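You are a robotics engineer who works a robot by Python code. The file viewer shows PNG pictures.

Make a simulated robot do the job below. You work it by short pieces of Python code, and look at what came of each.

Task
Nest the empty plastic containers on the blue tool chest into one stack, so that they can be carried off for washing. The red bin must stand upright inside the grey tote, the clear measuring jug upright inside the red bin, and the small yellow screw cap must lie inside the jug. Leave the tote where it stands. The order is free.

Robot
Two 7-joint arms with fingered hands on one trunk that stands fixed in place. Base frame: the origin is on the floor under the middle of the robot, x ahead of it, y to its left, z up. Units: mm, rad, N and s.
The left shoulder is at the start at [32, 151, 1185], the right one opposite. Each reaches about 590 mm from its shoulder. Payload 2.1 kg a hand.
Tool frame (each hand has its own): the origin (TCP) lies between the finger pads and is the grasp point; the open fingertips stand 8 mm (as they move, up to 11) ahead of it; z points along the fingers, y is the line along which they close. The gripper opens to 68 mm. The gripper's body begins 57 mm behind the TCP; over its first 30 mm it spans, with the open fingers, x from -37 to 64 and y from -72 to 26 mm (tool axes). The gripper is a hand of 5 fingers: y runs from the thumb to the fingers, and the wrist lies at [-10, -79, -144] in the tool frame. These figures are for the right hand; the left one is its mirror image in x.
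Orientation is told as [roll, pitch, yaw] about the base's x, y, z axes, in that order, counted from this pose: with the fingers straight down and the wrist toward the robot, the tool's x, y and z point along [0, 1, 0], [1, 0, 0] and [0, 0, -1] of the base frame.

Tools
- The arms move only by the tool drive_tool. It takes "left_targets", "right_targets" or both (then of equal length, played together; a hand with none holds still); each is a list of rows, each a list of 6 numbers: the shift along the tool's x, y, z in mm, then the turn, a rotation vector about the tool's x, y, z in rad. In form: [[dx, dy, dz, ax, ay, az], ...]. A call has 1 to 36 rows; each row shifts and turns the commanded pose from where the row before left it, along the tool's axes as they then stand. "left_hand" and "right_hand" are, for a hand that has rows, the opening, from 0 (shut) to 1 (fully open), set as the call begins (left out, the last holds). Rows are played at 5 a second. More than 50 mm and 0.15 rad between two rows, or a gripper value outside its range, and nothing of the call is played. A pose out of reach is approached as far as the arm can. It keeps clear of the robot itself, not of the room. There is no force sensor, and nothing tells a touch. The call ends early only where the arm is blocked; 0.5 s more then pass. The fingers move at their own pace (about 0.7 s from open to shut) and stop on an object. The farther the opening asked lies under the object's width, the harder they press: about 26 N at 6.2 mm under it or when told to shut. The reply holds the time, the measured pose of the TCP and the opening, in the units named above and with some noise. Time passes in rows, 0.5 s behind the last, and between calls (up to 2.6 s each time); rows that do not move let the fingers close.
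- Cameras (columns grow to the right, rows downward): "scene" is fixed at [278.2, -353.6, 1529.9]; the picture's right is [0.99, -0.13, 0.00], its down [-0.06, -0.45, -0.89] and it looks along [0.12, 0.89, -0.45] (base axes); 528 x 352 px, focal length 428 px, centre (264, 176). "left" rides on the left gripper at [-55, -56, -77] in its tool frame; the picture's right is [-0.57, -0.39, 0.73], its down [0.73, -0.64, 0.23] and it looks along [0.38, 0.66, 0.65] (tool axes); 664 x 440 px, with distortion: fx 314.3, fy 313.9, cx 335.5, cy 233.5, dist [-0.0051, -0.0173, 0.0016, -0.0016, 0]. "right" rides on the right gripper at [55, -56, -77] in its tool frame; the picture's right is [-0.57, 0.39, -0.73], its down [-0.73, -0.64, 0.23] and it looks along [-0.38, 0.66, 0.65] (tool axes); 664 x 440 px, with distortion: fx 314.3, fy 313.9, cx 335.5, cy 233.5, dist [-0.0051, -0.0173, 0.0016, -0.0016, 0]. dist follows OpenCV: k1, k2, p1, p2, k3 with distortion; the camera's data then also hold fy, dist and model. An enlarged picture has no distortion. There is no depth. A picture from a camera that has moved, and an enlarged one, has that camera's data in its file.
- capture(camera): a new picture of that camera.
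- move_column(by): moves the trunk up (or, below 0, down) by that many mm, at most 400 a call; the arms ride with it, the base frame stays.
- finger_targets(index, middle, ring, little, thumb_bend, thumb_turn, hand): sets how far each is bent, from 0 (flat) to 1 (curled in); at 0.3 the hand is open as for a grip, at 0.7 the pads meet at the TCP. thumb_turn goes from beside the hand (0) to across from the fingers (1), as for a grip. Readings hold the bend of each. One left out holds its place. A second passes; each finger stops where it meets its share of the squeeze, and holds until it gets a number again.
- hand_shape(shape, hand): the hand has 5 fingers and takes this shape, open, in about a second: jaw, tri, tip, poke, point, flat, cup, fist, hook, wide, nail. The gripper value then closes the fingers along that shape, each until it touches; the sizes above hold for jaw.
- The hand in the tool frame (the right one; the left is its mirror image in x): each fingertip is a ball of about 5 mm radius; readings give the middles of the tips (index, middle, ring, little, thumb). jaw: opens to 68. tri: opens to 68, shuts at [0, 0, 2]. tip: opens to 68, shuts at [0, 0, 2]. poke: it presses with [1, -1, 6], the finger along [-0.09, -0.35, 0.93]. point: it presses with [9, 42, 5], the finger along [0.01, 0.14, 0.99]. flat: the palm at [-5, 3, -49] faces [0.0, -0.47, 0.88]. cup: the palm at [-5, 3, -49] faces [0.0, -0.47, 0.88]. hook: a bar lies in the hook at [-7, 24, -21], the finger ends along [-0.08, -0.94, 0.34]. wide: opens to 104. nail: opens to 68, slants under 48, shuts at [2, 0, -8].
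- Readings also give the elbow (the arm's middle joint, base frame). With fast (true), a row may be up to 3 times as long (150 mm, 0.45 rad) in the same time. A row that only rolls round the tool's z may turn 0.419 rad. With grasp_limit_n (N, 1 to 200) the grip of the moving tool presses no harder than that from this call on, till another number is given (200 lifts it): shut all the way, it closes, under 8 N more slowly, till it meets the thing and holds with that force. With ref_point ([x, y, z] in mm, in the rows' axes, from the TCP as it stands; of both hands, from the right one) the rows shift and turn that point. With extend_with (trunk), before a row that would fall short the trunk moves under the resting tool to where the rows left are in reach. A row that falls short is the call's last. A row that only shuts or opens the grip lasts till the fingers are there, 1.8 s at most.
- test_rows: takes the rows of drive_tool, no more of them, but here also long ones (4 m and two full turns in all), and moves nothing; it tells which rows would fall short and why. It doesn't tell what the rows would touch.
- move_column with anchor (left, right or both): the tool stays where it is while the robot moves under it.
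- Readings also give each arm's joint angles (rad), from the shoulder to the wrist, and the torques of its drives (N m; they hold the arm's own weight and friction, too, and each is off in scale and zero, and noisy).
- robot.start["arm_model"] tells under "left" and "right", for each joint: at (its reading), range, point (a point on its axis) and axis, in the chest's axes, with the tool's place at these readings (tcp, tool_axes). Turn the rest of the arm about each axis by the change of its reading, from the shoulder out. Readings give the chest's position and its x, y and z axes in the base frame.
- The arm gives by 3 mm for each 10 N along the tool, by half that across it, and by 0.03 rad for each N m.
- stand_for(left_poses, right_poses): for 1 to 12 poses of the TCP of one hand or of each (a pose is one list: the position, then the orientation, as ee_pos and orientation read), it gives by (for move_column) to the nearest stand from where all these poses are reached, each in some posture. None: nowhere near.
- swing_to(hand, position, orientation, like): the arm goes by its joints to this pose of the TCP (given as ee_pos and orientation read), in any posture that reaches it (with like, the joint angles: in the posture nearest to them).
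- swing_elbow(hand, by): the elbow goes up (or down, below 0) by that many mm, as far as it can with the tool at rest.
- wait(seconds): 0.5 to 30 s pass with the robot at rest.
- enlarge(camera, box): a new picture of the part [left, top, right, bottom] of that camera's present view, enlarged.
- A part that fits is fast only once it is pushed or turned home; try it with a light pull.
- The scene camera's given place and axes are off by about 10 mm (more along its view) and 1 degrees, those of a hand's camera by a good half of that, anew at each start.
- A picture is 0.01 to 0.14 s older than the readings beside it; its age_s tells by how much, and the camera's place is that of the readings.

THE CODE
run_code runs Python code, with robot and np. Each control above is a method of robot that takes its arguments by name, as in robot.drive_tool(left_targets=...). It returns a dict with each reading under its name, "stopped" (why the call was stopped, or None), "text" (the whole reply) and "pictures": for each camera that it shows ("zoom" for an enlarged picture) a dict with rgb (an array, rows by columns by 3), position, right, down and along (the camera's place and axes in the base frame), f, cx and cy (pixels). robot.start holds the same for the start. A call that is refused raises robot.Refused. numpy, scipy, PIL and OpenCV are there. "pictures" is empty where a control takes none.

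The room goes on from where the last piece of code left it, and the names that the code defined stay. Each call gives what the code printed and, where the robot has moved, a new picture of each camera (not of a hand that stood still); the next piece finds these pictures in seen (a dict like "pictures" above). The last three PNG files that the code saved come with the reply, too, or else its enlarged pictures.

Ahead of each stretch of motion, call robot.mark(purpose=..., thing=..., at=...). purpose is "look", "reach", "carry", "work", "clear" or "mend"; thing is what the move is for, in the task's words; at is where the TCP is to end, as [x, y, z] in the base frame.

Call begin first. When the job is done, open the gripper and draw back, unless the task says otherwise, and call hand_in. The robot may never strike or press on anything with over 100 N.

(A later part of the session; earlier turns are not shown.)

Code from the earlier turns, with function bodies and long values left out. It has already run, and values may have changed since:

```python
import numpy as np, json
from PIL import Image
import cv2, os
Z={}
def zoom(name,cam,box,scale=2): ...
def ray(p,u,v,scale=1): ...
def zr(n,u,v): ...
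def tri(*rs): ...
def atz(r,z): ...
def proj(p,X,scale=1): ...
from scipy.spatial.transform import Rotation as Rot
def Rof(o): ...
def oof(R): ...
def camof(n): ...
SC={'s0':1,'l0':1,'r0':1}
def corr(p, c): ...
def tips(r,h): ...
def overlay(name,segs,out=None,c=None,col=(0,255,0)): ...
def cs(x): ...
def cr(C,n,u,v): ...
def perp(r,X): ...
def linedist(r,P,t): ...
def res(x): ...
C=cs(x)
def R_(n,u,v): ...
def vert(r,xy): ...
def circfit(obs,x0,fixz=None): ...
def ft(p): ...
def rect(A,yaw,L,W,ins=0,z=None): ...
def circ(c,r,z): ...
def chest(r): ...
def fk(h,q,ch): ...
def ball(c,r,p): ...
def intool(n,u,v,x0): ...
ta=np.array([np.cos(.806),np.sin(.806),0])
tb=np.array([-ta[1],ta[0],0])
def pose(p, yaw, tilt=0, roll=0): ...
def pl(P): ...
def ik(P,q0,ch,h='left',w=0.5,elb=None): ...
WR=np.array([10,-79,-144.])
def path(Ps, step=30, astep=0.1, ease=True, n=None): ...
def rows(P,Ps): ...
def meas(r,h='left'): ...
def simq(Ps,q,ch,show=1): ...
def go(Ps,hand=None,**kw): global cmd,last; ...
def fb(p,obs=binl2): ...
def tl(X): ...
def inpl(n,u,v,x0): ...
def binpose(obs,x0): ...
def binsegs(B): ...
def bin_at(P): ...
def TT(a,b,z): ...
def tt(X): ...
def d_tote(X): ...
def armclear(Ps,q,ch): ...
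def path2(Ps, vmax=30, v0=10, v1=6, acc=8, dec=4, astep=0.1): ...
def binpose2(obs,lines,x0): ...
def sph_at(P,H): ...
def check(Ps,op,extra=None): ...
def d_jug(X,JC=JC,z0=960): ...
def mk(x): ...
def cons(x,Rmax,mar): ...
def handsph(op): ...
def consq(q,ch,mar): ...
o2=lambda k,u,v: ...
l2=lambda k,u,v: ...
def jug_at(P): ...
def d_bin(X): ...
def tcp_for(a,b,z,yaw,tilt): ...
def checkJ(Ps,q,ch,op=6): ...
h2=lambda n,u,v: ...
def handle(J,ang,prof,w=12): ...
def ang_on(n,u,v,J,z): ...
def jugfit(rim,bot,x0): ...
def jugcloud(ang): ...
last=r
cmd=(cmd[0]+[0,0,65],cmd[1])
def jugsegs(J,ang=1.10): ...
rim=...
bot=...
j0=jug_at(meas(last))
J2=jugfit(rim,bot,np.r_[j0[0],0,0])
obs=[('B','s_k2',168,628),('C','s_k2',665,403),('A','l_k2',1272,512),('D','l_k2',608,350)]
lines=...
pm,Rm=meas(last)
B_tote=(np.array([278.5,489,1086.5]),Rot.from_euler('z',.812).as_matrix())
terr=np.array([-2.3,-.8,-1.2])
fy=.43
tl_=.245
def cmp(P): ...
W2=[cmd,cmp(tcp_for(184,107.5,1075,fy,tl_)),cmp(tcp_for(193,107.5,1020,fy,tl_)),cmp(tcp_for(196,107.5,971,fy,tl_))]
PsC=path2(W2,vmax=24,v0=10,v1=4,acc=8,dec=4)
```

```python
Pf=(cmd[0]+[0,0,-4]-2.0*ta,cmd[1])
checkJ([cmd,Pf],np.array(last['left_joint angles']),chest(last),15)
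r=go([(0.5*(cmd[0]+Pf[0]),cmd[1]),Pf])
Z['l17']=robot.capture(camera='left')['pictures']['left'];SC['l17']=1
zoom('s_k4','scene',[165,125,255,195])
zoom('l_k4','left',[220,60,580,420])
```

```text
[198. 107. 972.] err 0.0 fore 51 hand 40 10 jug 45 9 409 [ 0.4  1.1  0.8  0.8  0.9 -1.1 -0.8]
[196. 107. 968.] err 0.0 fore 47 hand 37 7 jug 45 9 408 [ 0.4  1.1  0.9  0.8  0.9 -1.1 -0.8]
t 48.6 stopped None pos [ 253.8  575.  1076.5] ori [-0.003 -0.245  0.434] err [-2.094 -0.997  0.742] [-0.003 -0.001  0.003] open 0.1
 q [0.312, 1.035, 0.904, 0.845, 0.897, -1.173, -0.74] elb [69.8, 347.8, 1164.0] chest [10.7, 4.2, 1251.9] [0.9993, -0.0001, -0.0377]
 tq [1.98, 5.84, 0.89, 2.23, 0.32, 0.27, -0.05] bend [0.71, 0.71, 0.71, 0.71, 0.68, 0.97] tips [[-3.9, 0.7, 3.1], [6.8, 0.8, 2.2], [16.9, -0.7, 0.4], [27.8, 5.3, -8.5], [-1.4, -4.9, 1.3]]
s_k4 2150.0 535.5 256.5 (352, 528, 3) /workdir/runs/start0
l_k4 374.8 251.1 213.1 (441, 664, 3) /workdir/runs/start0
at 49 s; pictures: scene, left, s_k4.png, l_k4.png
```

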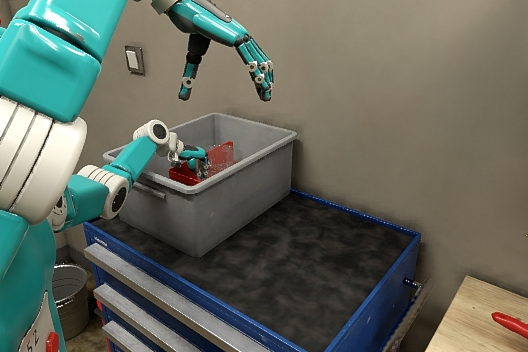

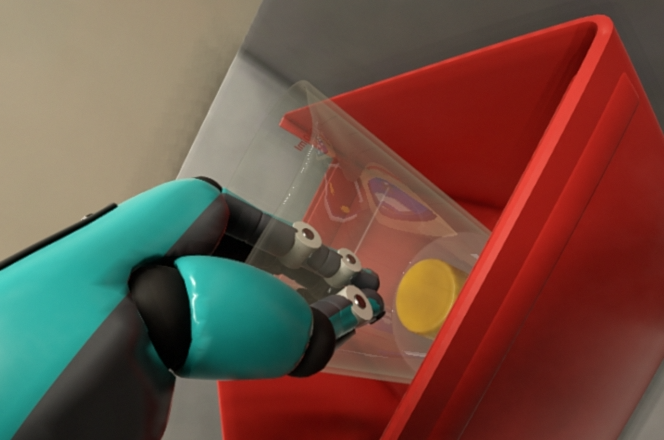

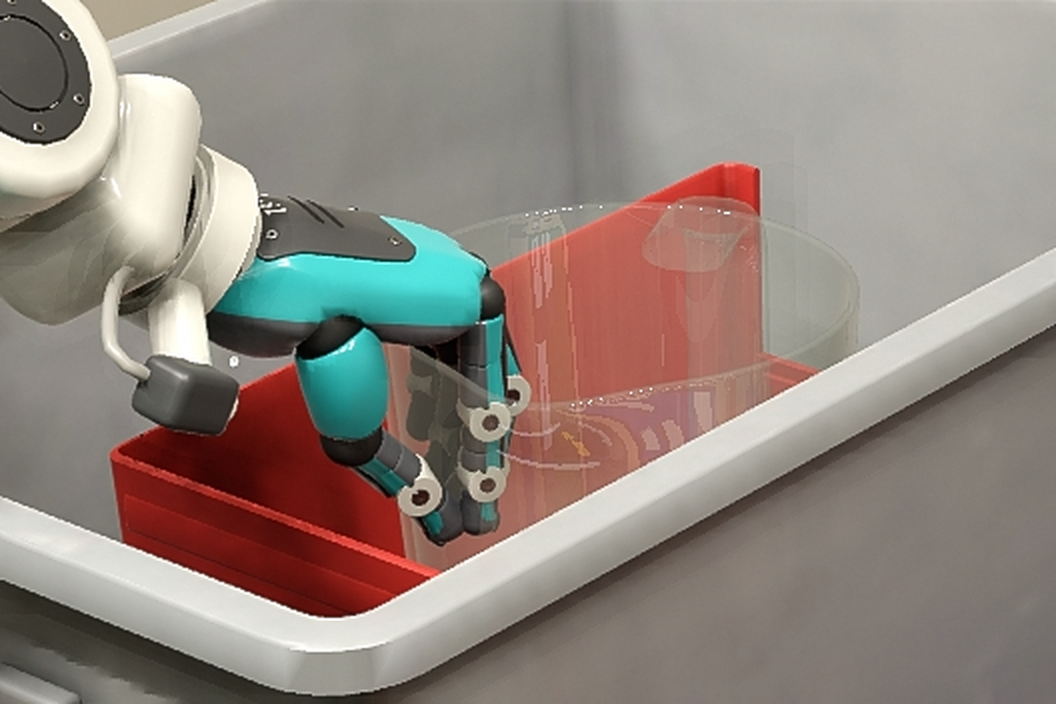

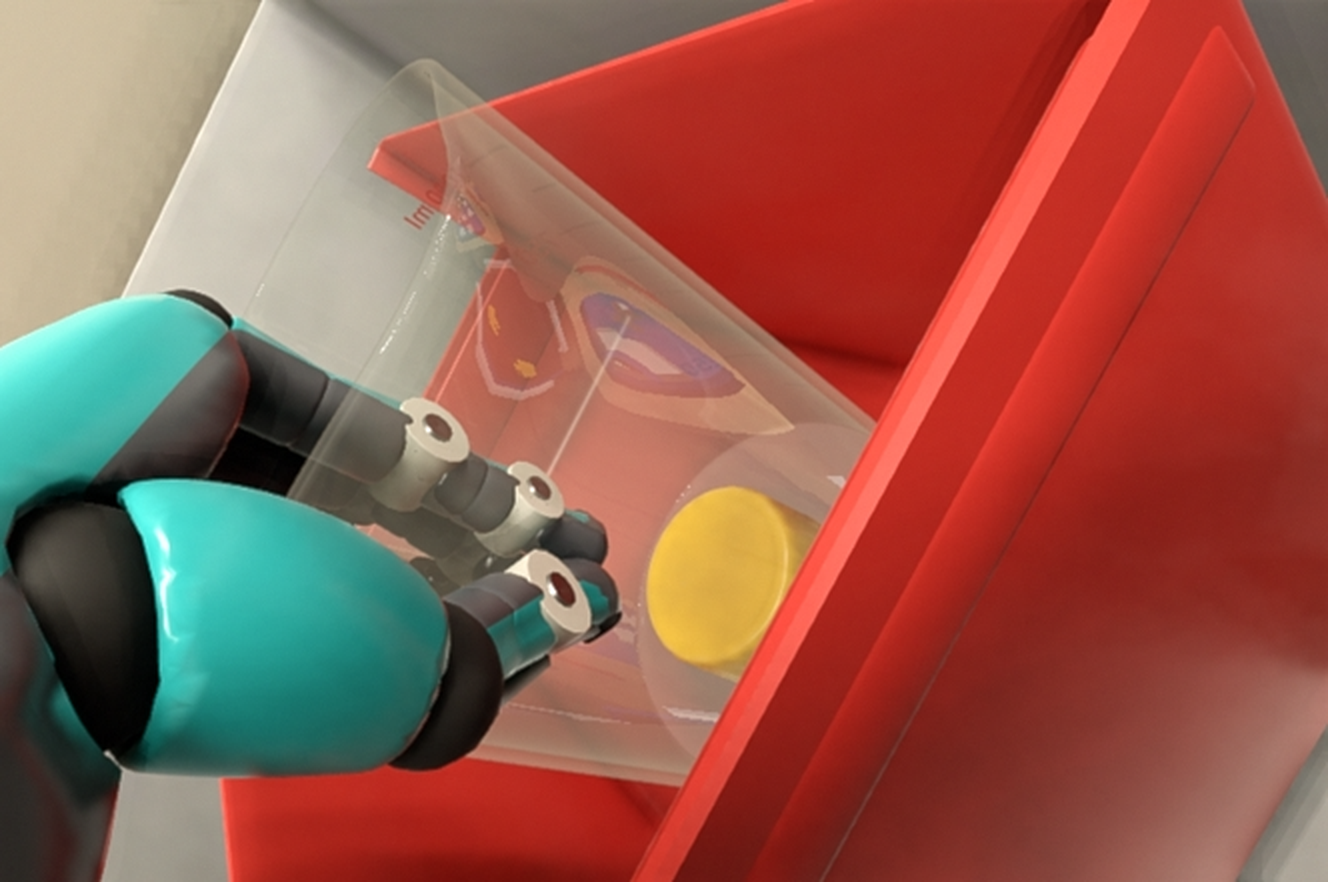

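```python
end=pose(TT(85,100,1235),.5,.15)
Ps=path2([cmd,(cmd[0]+[0,0,30]-1.5*ta,cmd[1]),(cmd[0]+[0,0,70]-6*ta,cmd[1]),end],vmax=35,v0=6,v1=10,acc=7,dec=10)
H=handsph(17); j=(np.r_[TT(199,107,0)[:2],968],)
print([round(float((d_jug(sph_at(P,H),j[0][:2],968)-H[:,3]).min()),1) for P in Ps],[round(float((d_bin(sph_at(P,H))-H[:,3]).min()),1) for P in Ps],[round(float((d_tote(sph_at(P,H))-H[:,3]).min()),1) for P in Ps])
t_=robot.test_rows(left_targets=rows(cmd,Ps))['text']; print(t_)
assert 'every row' in t_
robot.mark(purpose='clear',thing='clear measuring jug',at=[float(a) for a in end[0]])
r=go([cmd],hand=0.35)
Z['l18']=robot.capture(camera='left')['pictures']['left'];SC['l18']=1
Image.fromarray(Z['l18']['rgb']).resize((1328,880),Image.LANCZOS).save('l18.png')
```

```text
[5.4, 5.5, 5.7, 16.8, 46.2, 77.6, 100.3, 115.3, 122.6] [8.0, 15.5, 27.1, 43.7, 69.1, 96.0, 118.2, 132.9, 140.0] [38.1, 40.5, 48.5, 64.1, 85.1, 106.0, 107.1, 107.0, 107.4]
every row is in reach
left fingertips at the last pose, as now bent (base frame): [[223.0, 520.0, 1233.0], [217.0, 530.0, 1233.0], [211.0, 538.0, 1235.0], [210.0, 548.0, 1245.0], [216.0, 520.0, 1234.0]]
t 49.9 stopped None pos [ 254.2  574.8 1076.3] ori [-0.003 -0.245  0.434] err [-1.694 -1.197  0.542] [-0.003 -0.001  0.003] open 24.5
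 q [0.311, 1.031, 0.904, 0.848, 0.895, -1.173, -0.738] elb [69.8, 347.8, 1164.0] chest [10.8, 4.3, 1251.9] [0.9993, -0.0001, -0.0378]
 tq [2.19, 6.01, 0.67, 1.97, 0.23, 0.16, 0.01] bend [0.56, 0.56, 0.56, 0.56, 0.55, 1.0] tips [[-4.8, 15.9, 2.9], [7.7, 16.9, 2.3], [18.8, 16.1, -0.1], [27.9, 17.8, -7.6], [0.8, -16.9, 1.7]]
at 50 s; pictures: scene, left, l18.png
```

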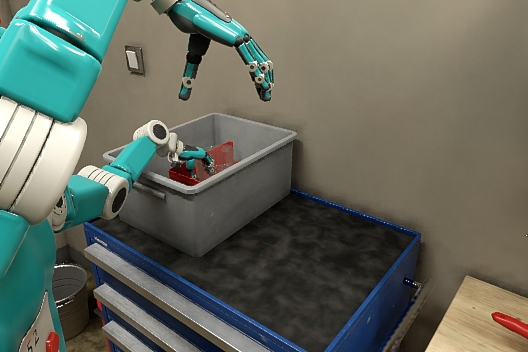

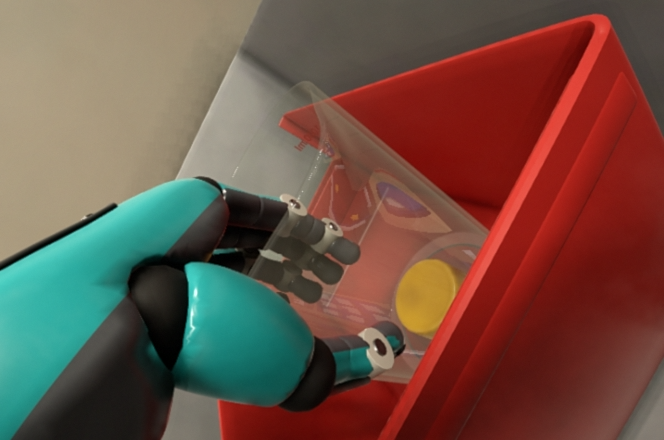

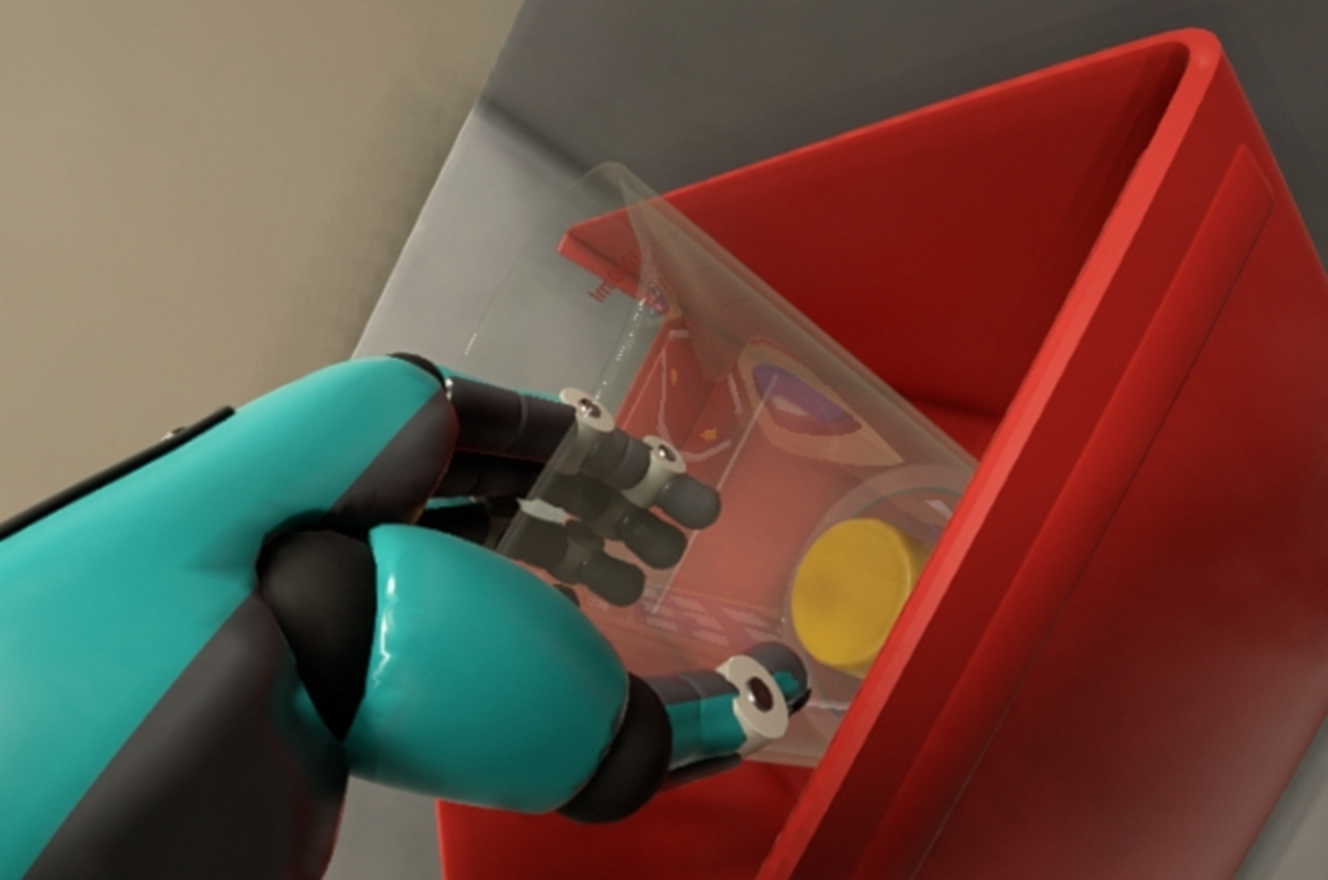

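```python
mid=(cmd[0]+[0,0,62]-5*ta,cmd[1])
r=go(path2([cmd,(cmd[0]+[0,0,30]-1.5*ta,cmd[1]),mid],vmax=28,v0=7,v1=25,acc=8,dec=10))
r=go(path2([cmd,end],vmax=36,v0=25,v1=10,acc=10,dec=10),hand=1.0)
zoom('s_end','scene',[95,100,310,260])
zoom('l_end','left',[260,90,664,440])
```

```text
t 51.1 stopped None pos [ 250.6  571.1 1137.3] ori [-0.003 -0.245  0.434] err [-1.832 -1.29  -0.458] [-0.003 -0.001  0.003] open 23.3
 q [0.34, 1.14, 0.885, 0.955, 0.892, -1.328, -0.602] elb [64.4, 356.7, 1186.0] chest [10.7, 4.2, 1251.9] [0.9993, -0.0001, -0.0377]
 tq [2.56, 6.24, 0.56, 1.56, 0.28, 0.23, -0.01] bend [0.56, 0.56, 0.56, 0.56, 0.56, 1.0] tips [[-4.8, 15.9, 2.9], [8.1, 17.0, 1.6], [18.3, 17.2, 0.4], [27.9, 17.8, -7.6], [0.8, -16.9, 1.7]]
t 53.3 stopped None pos [ 217.9  523.2 1235.4] ori [-0.004 -0.146  0.498] err [-3.801 -1.368  0.4  ] [-0.005  0.002 -0.003] open 65.2
 q [0.307, 1.286, 0.962, 1.323, 0.869, -1.768, -0.243] elb [52.9, 367.1, 1213.0] chest [10.7, 4.2, 1251.9] [0.9993, -0.0001, -0.0377]
 tq [1.82, 6.12, 0.92, 1.36, 0.12, 0.23, 0.01] bend [0.3, 0.3, 0.3, 0.33, 0.33, 0.97] tips [[-4.6, 38.6, 2.2], [7.7, 38.6, 3.7], [18.0, 38.8, -0.6], [28.3, 35.4, -10.8], [-0.2, -39.3, 1.1]]
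s_end 940.6 399.3 167.2 (352, 528, 3) /workdir/runs/start0
l_end 372.8 206.0 180.0 (441, 664, 3) /workdir/runs/start0
at 53 s; pictures: scene, left, s_end.png, l_end.png
```

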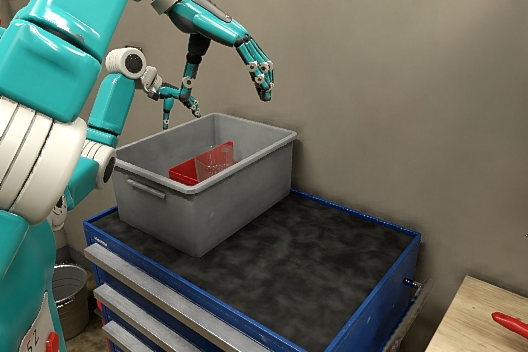

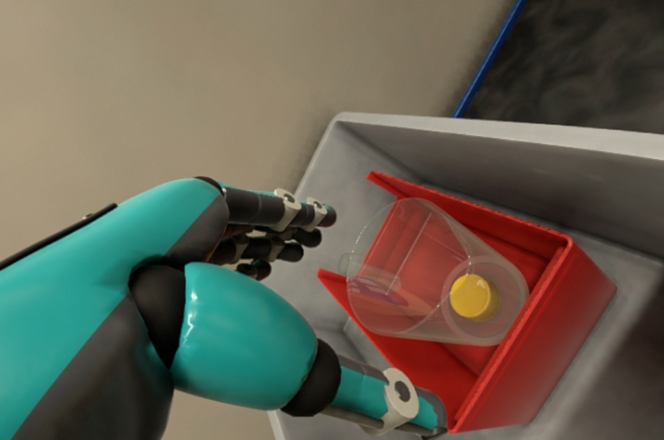

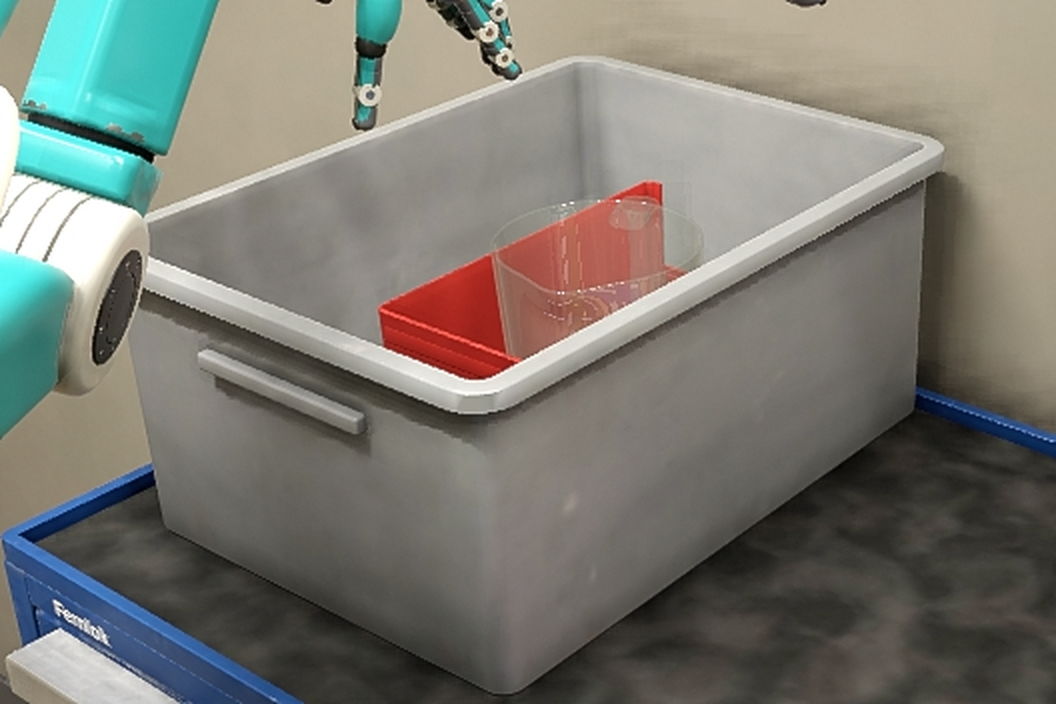

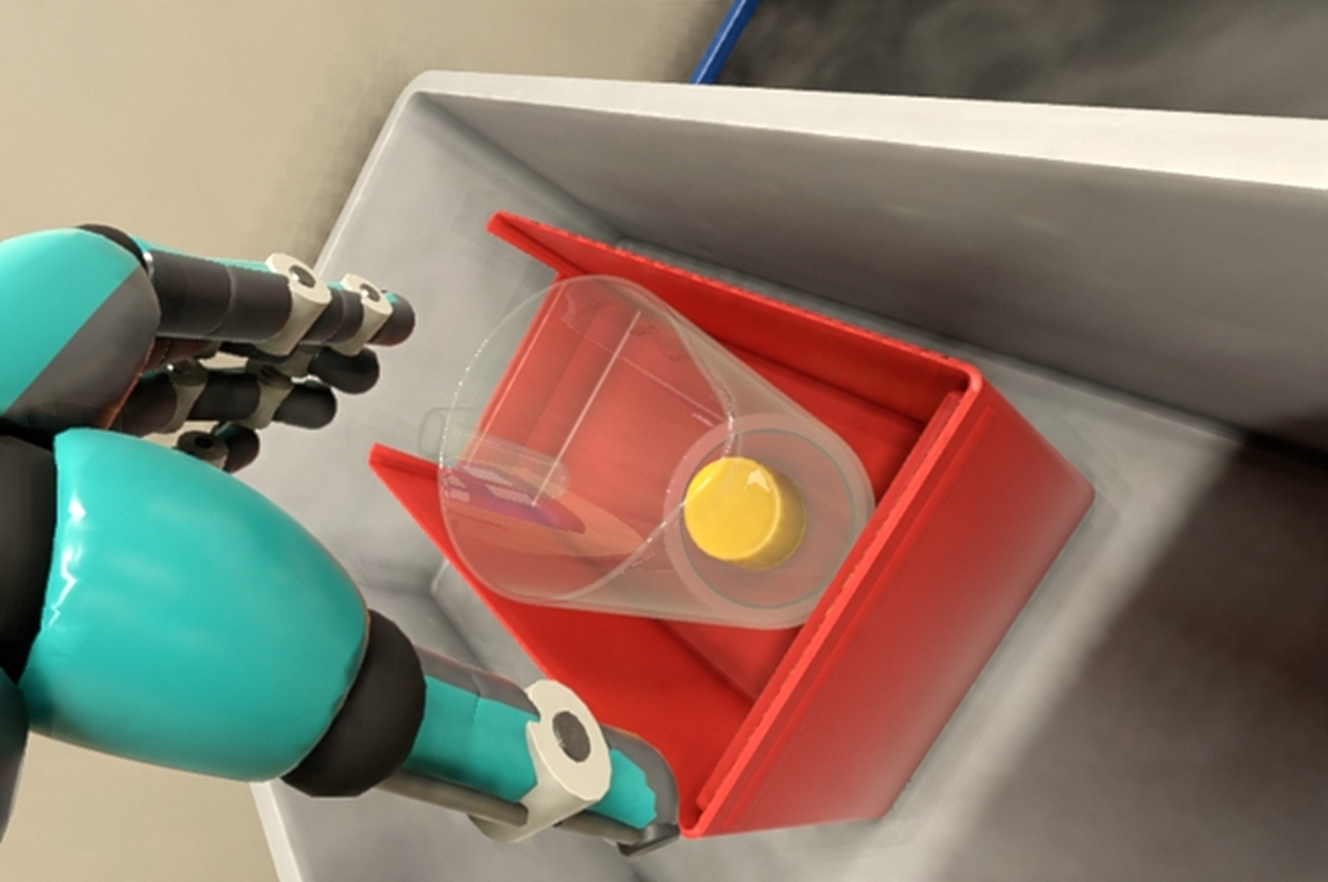

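```python
rim=[('s_end',493,245),('s_end',530,210),('s_end',600,197),('s_end',670,210),('s_end',703,243),('l_end',600,275),('l_end',520,305),('l_end',465,375),('l_end',440,470),('l_end',465,565),('l_end',530,602)]
bot=[('l_end',770,630),('l_end',873,500),('l_end',850,452),('l_end',665,510),('l_end',700,595),('l_end',760,413)]
Jf=jugfit(rim,bot,np.r_[TT(199,107,968),0,0]); print('jug foot in tote coords',tt(Jf[0]))
Bf=binpose2([('B','s_end',382,308),('C','s_end',661,183),('A','l_end',975,372),('D','l_end',488,227),('C','l_end',374,446),('B','l_end',693,833),('Ab','l_end',1094,493)],[('R','l_end',700,279),('N','l_end',840,600)],[278,489,1087,0,0,.81])
a=Z['s_tote']['rgb'][230:350,90:245].astype(float).mean(2); b=Z['s_end']['rgb'][230:350,90:245].astype(float).mean(2)
print('tote shift px',cv2.phaseCorrelate(a,b))
```

```text
[293.431 610.176 969.457  -0.901   1.299] [ 1.  -1.6 -2.6 -0.3  0.   0.1  0.9  1.4  1.2  0.3 -0.3  0.5  1.2  1.9
  0.8  3.6  1.4]
jug foot in tote coords [[196.433 107.519 969.457]]
pose [ 280.58   488.091 1085.317    0.026    0.004    0.822] res [0.8 1.2 0.4 1.2 1.8 1.1 0.5 0.6 0.2]
nr [[  99.448   32.261 1085.317]]
nl [[  97.09   180.193 1089.115]]
fl [[ 329.059  183.913 1088.275]]
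fr [[ 331.417   35.981 1084.478]]
tote shift px ((-0.037813423984403016, 0.03912439022186476), 0.9662308892355692)
at 53 s; pictures: none, as the robot has not moved
```

Request:
hand_in()

```text
Handed in.
```

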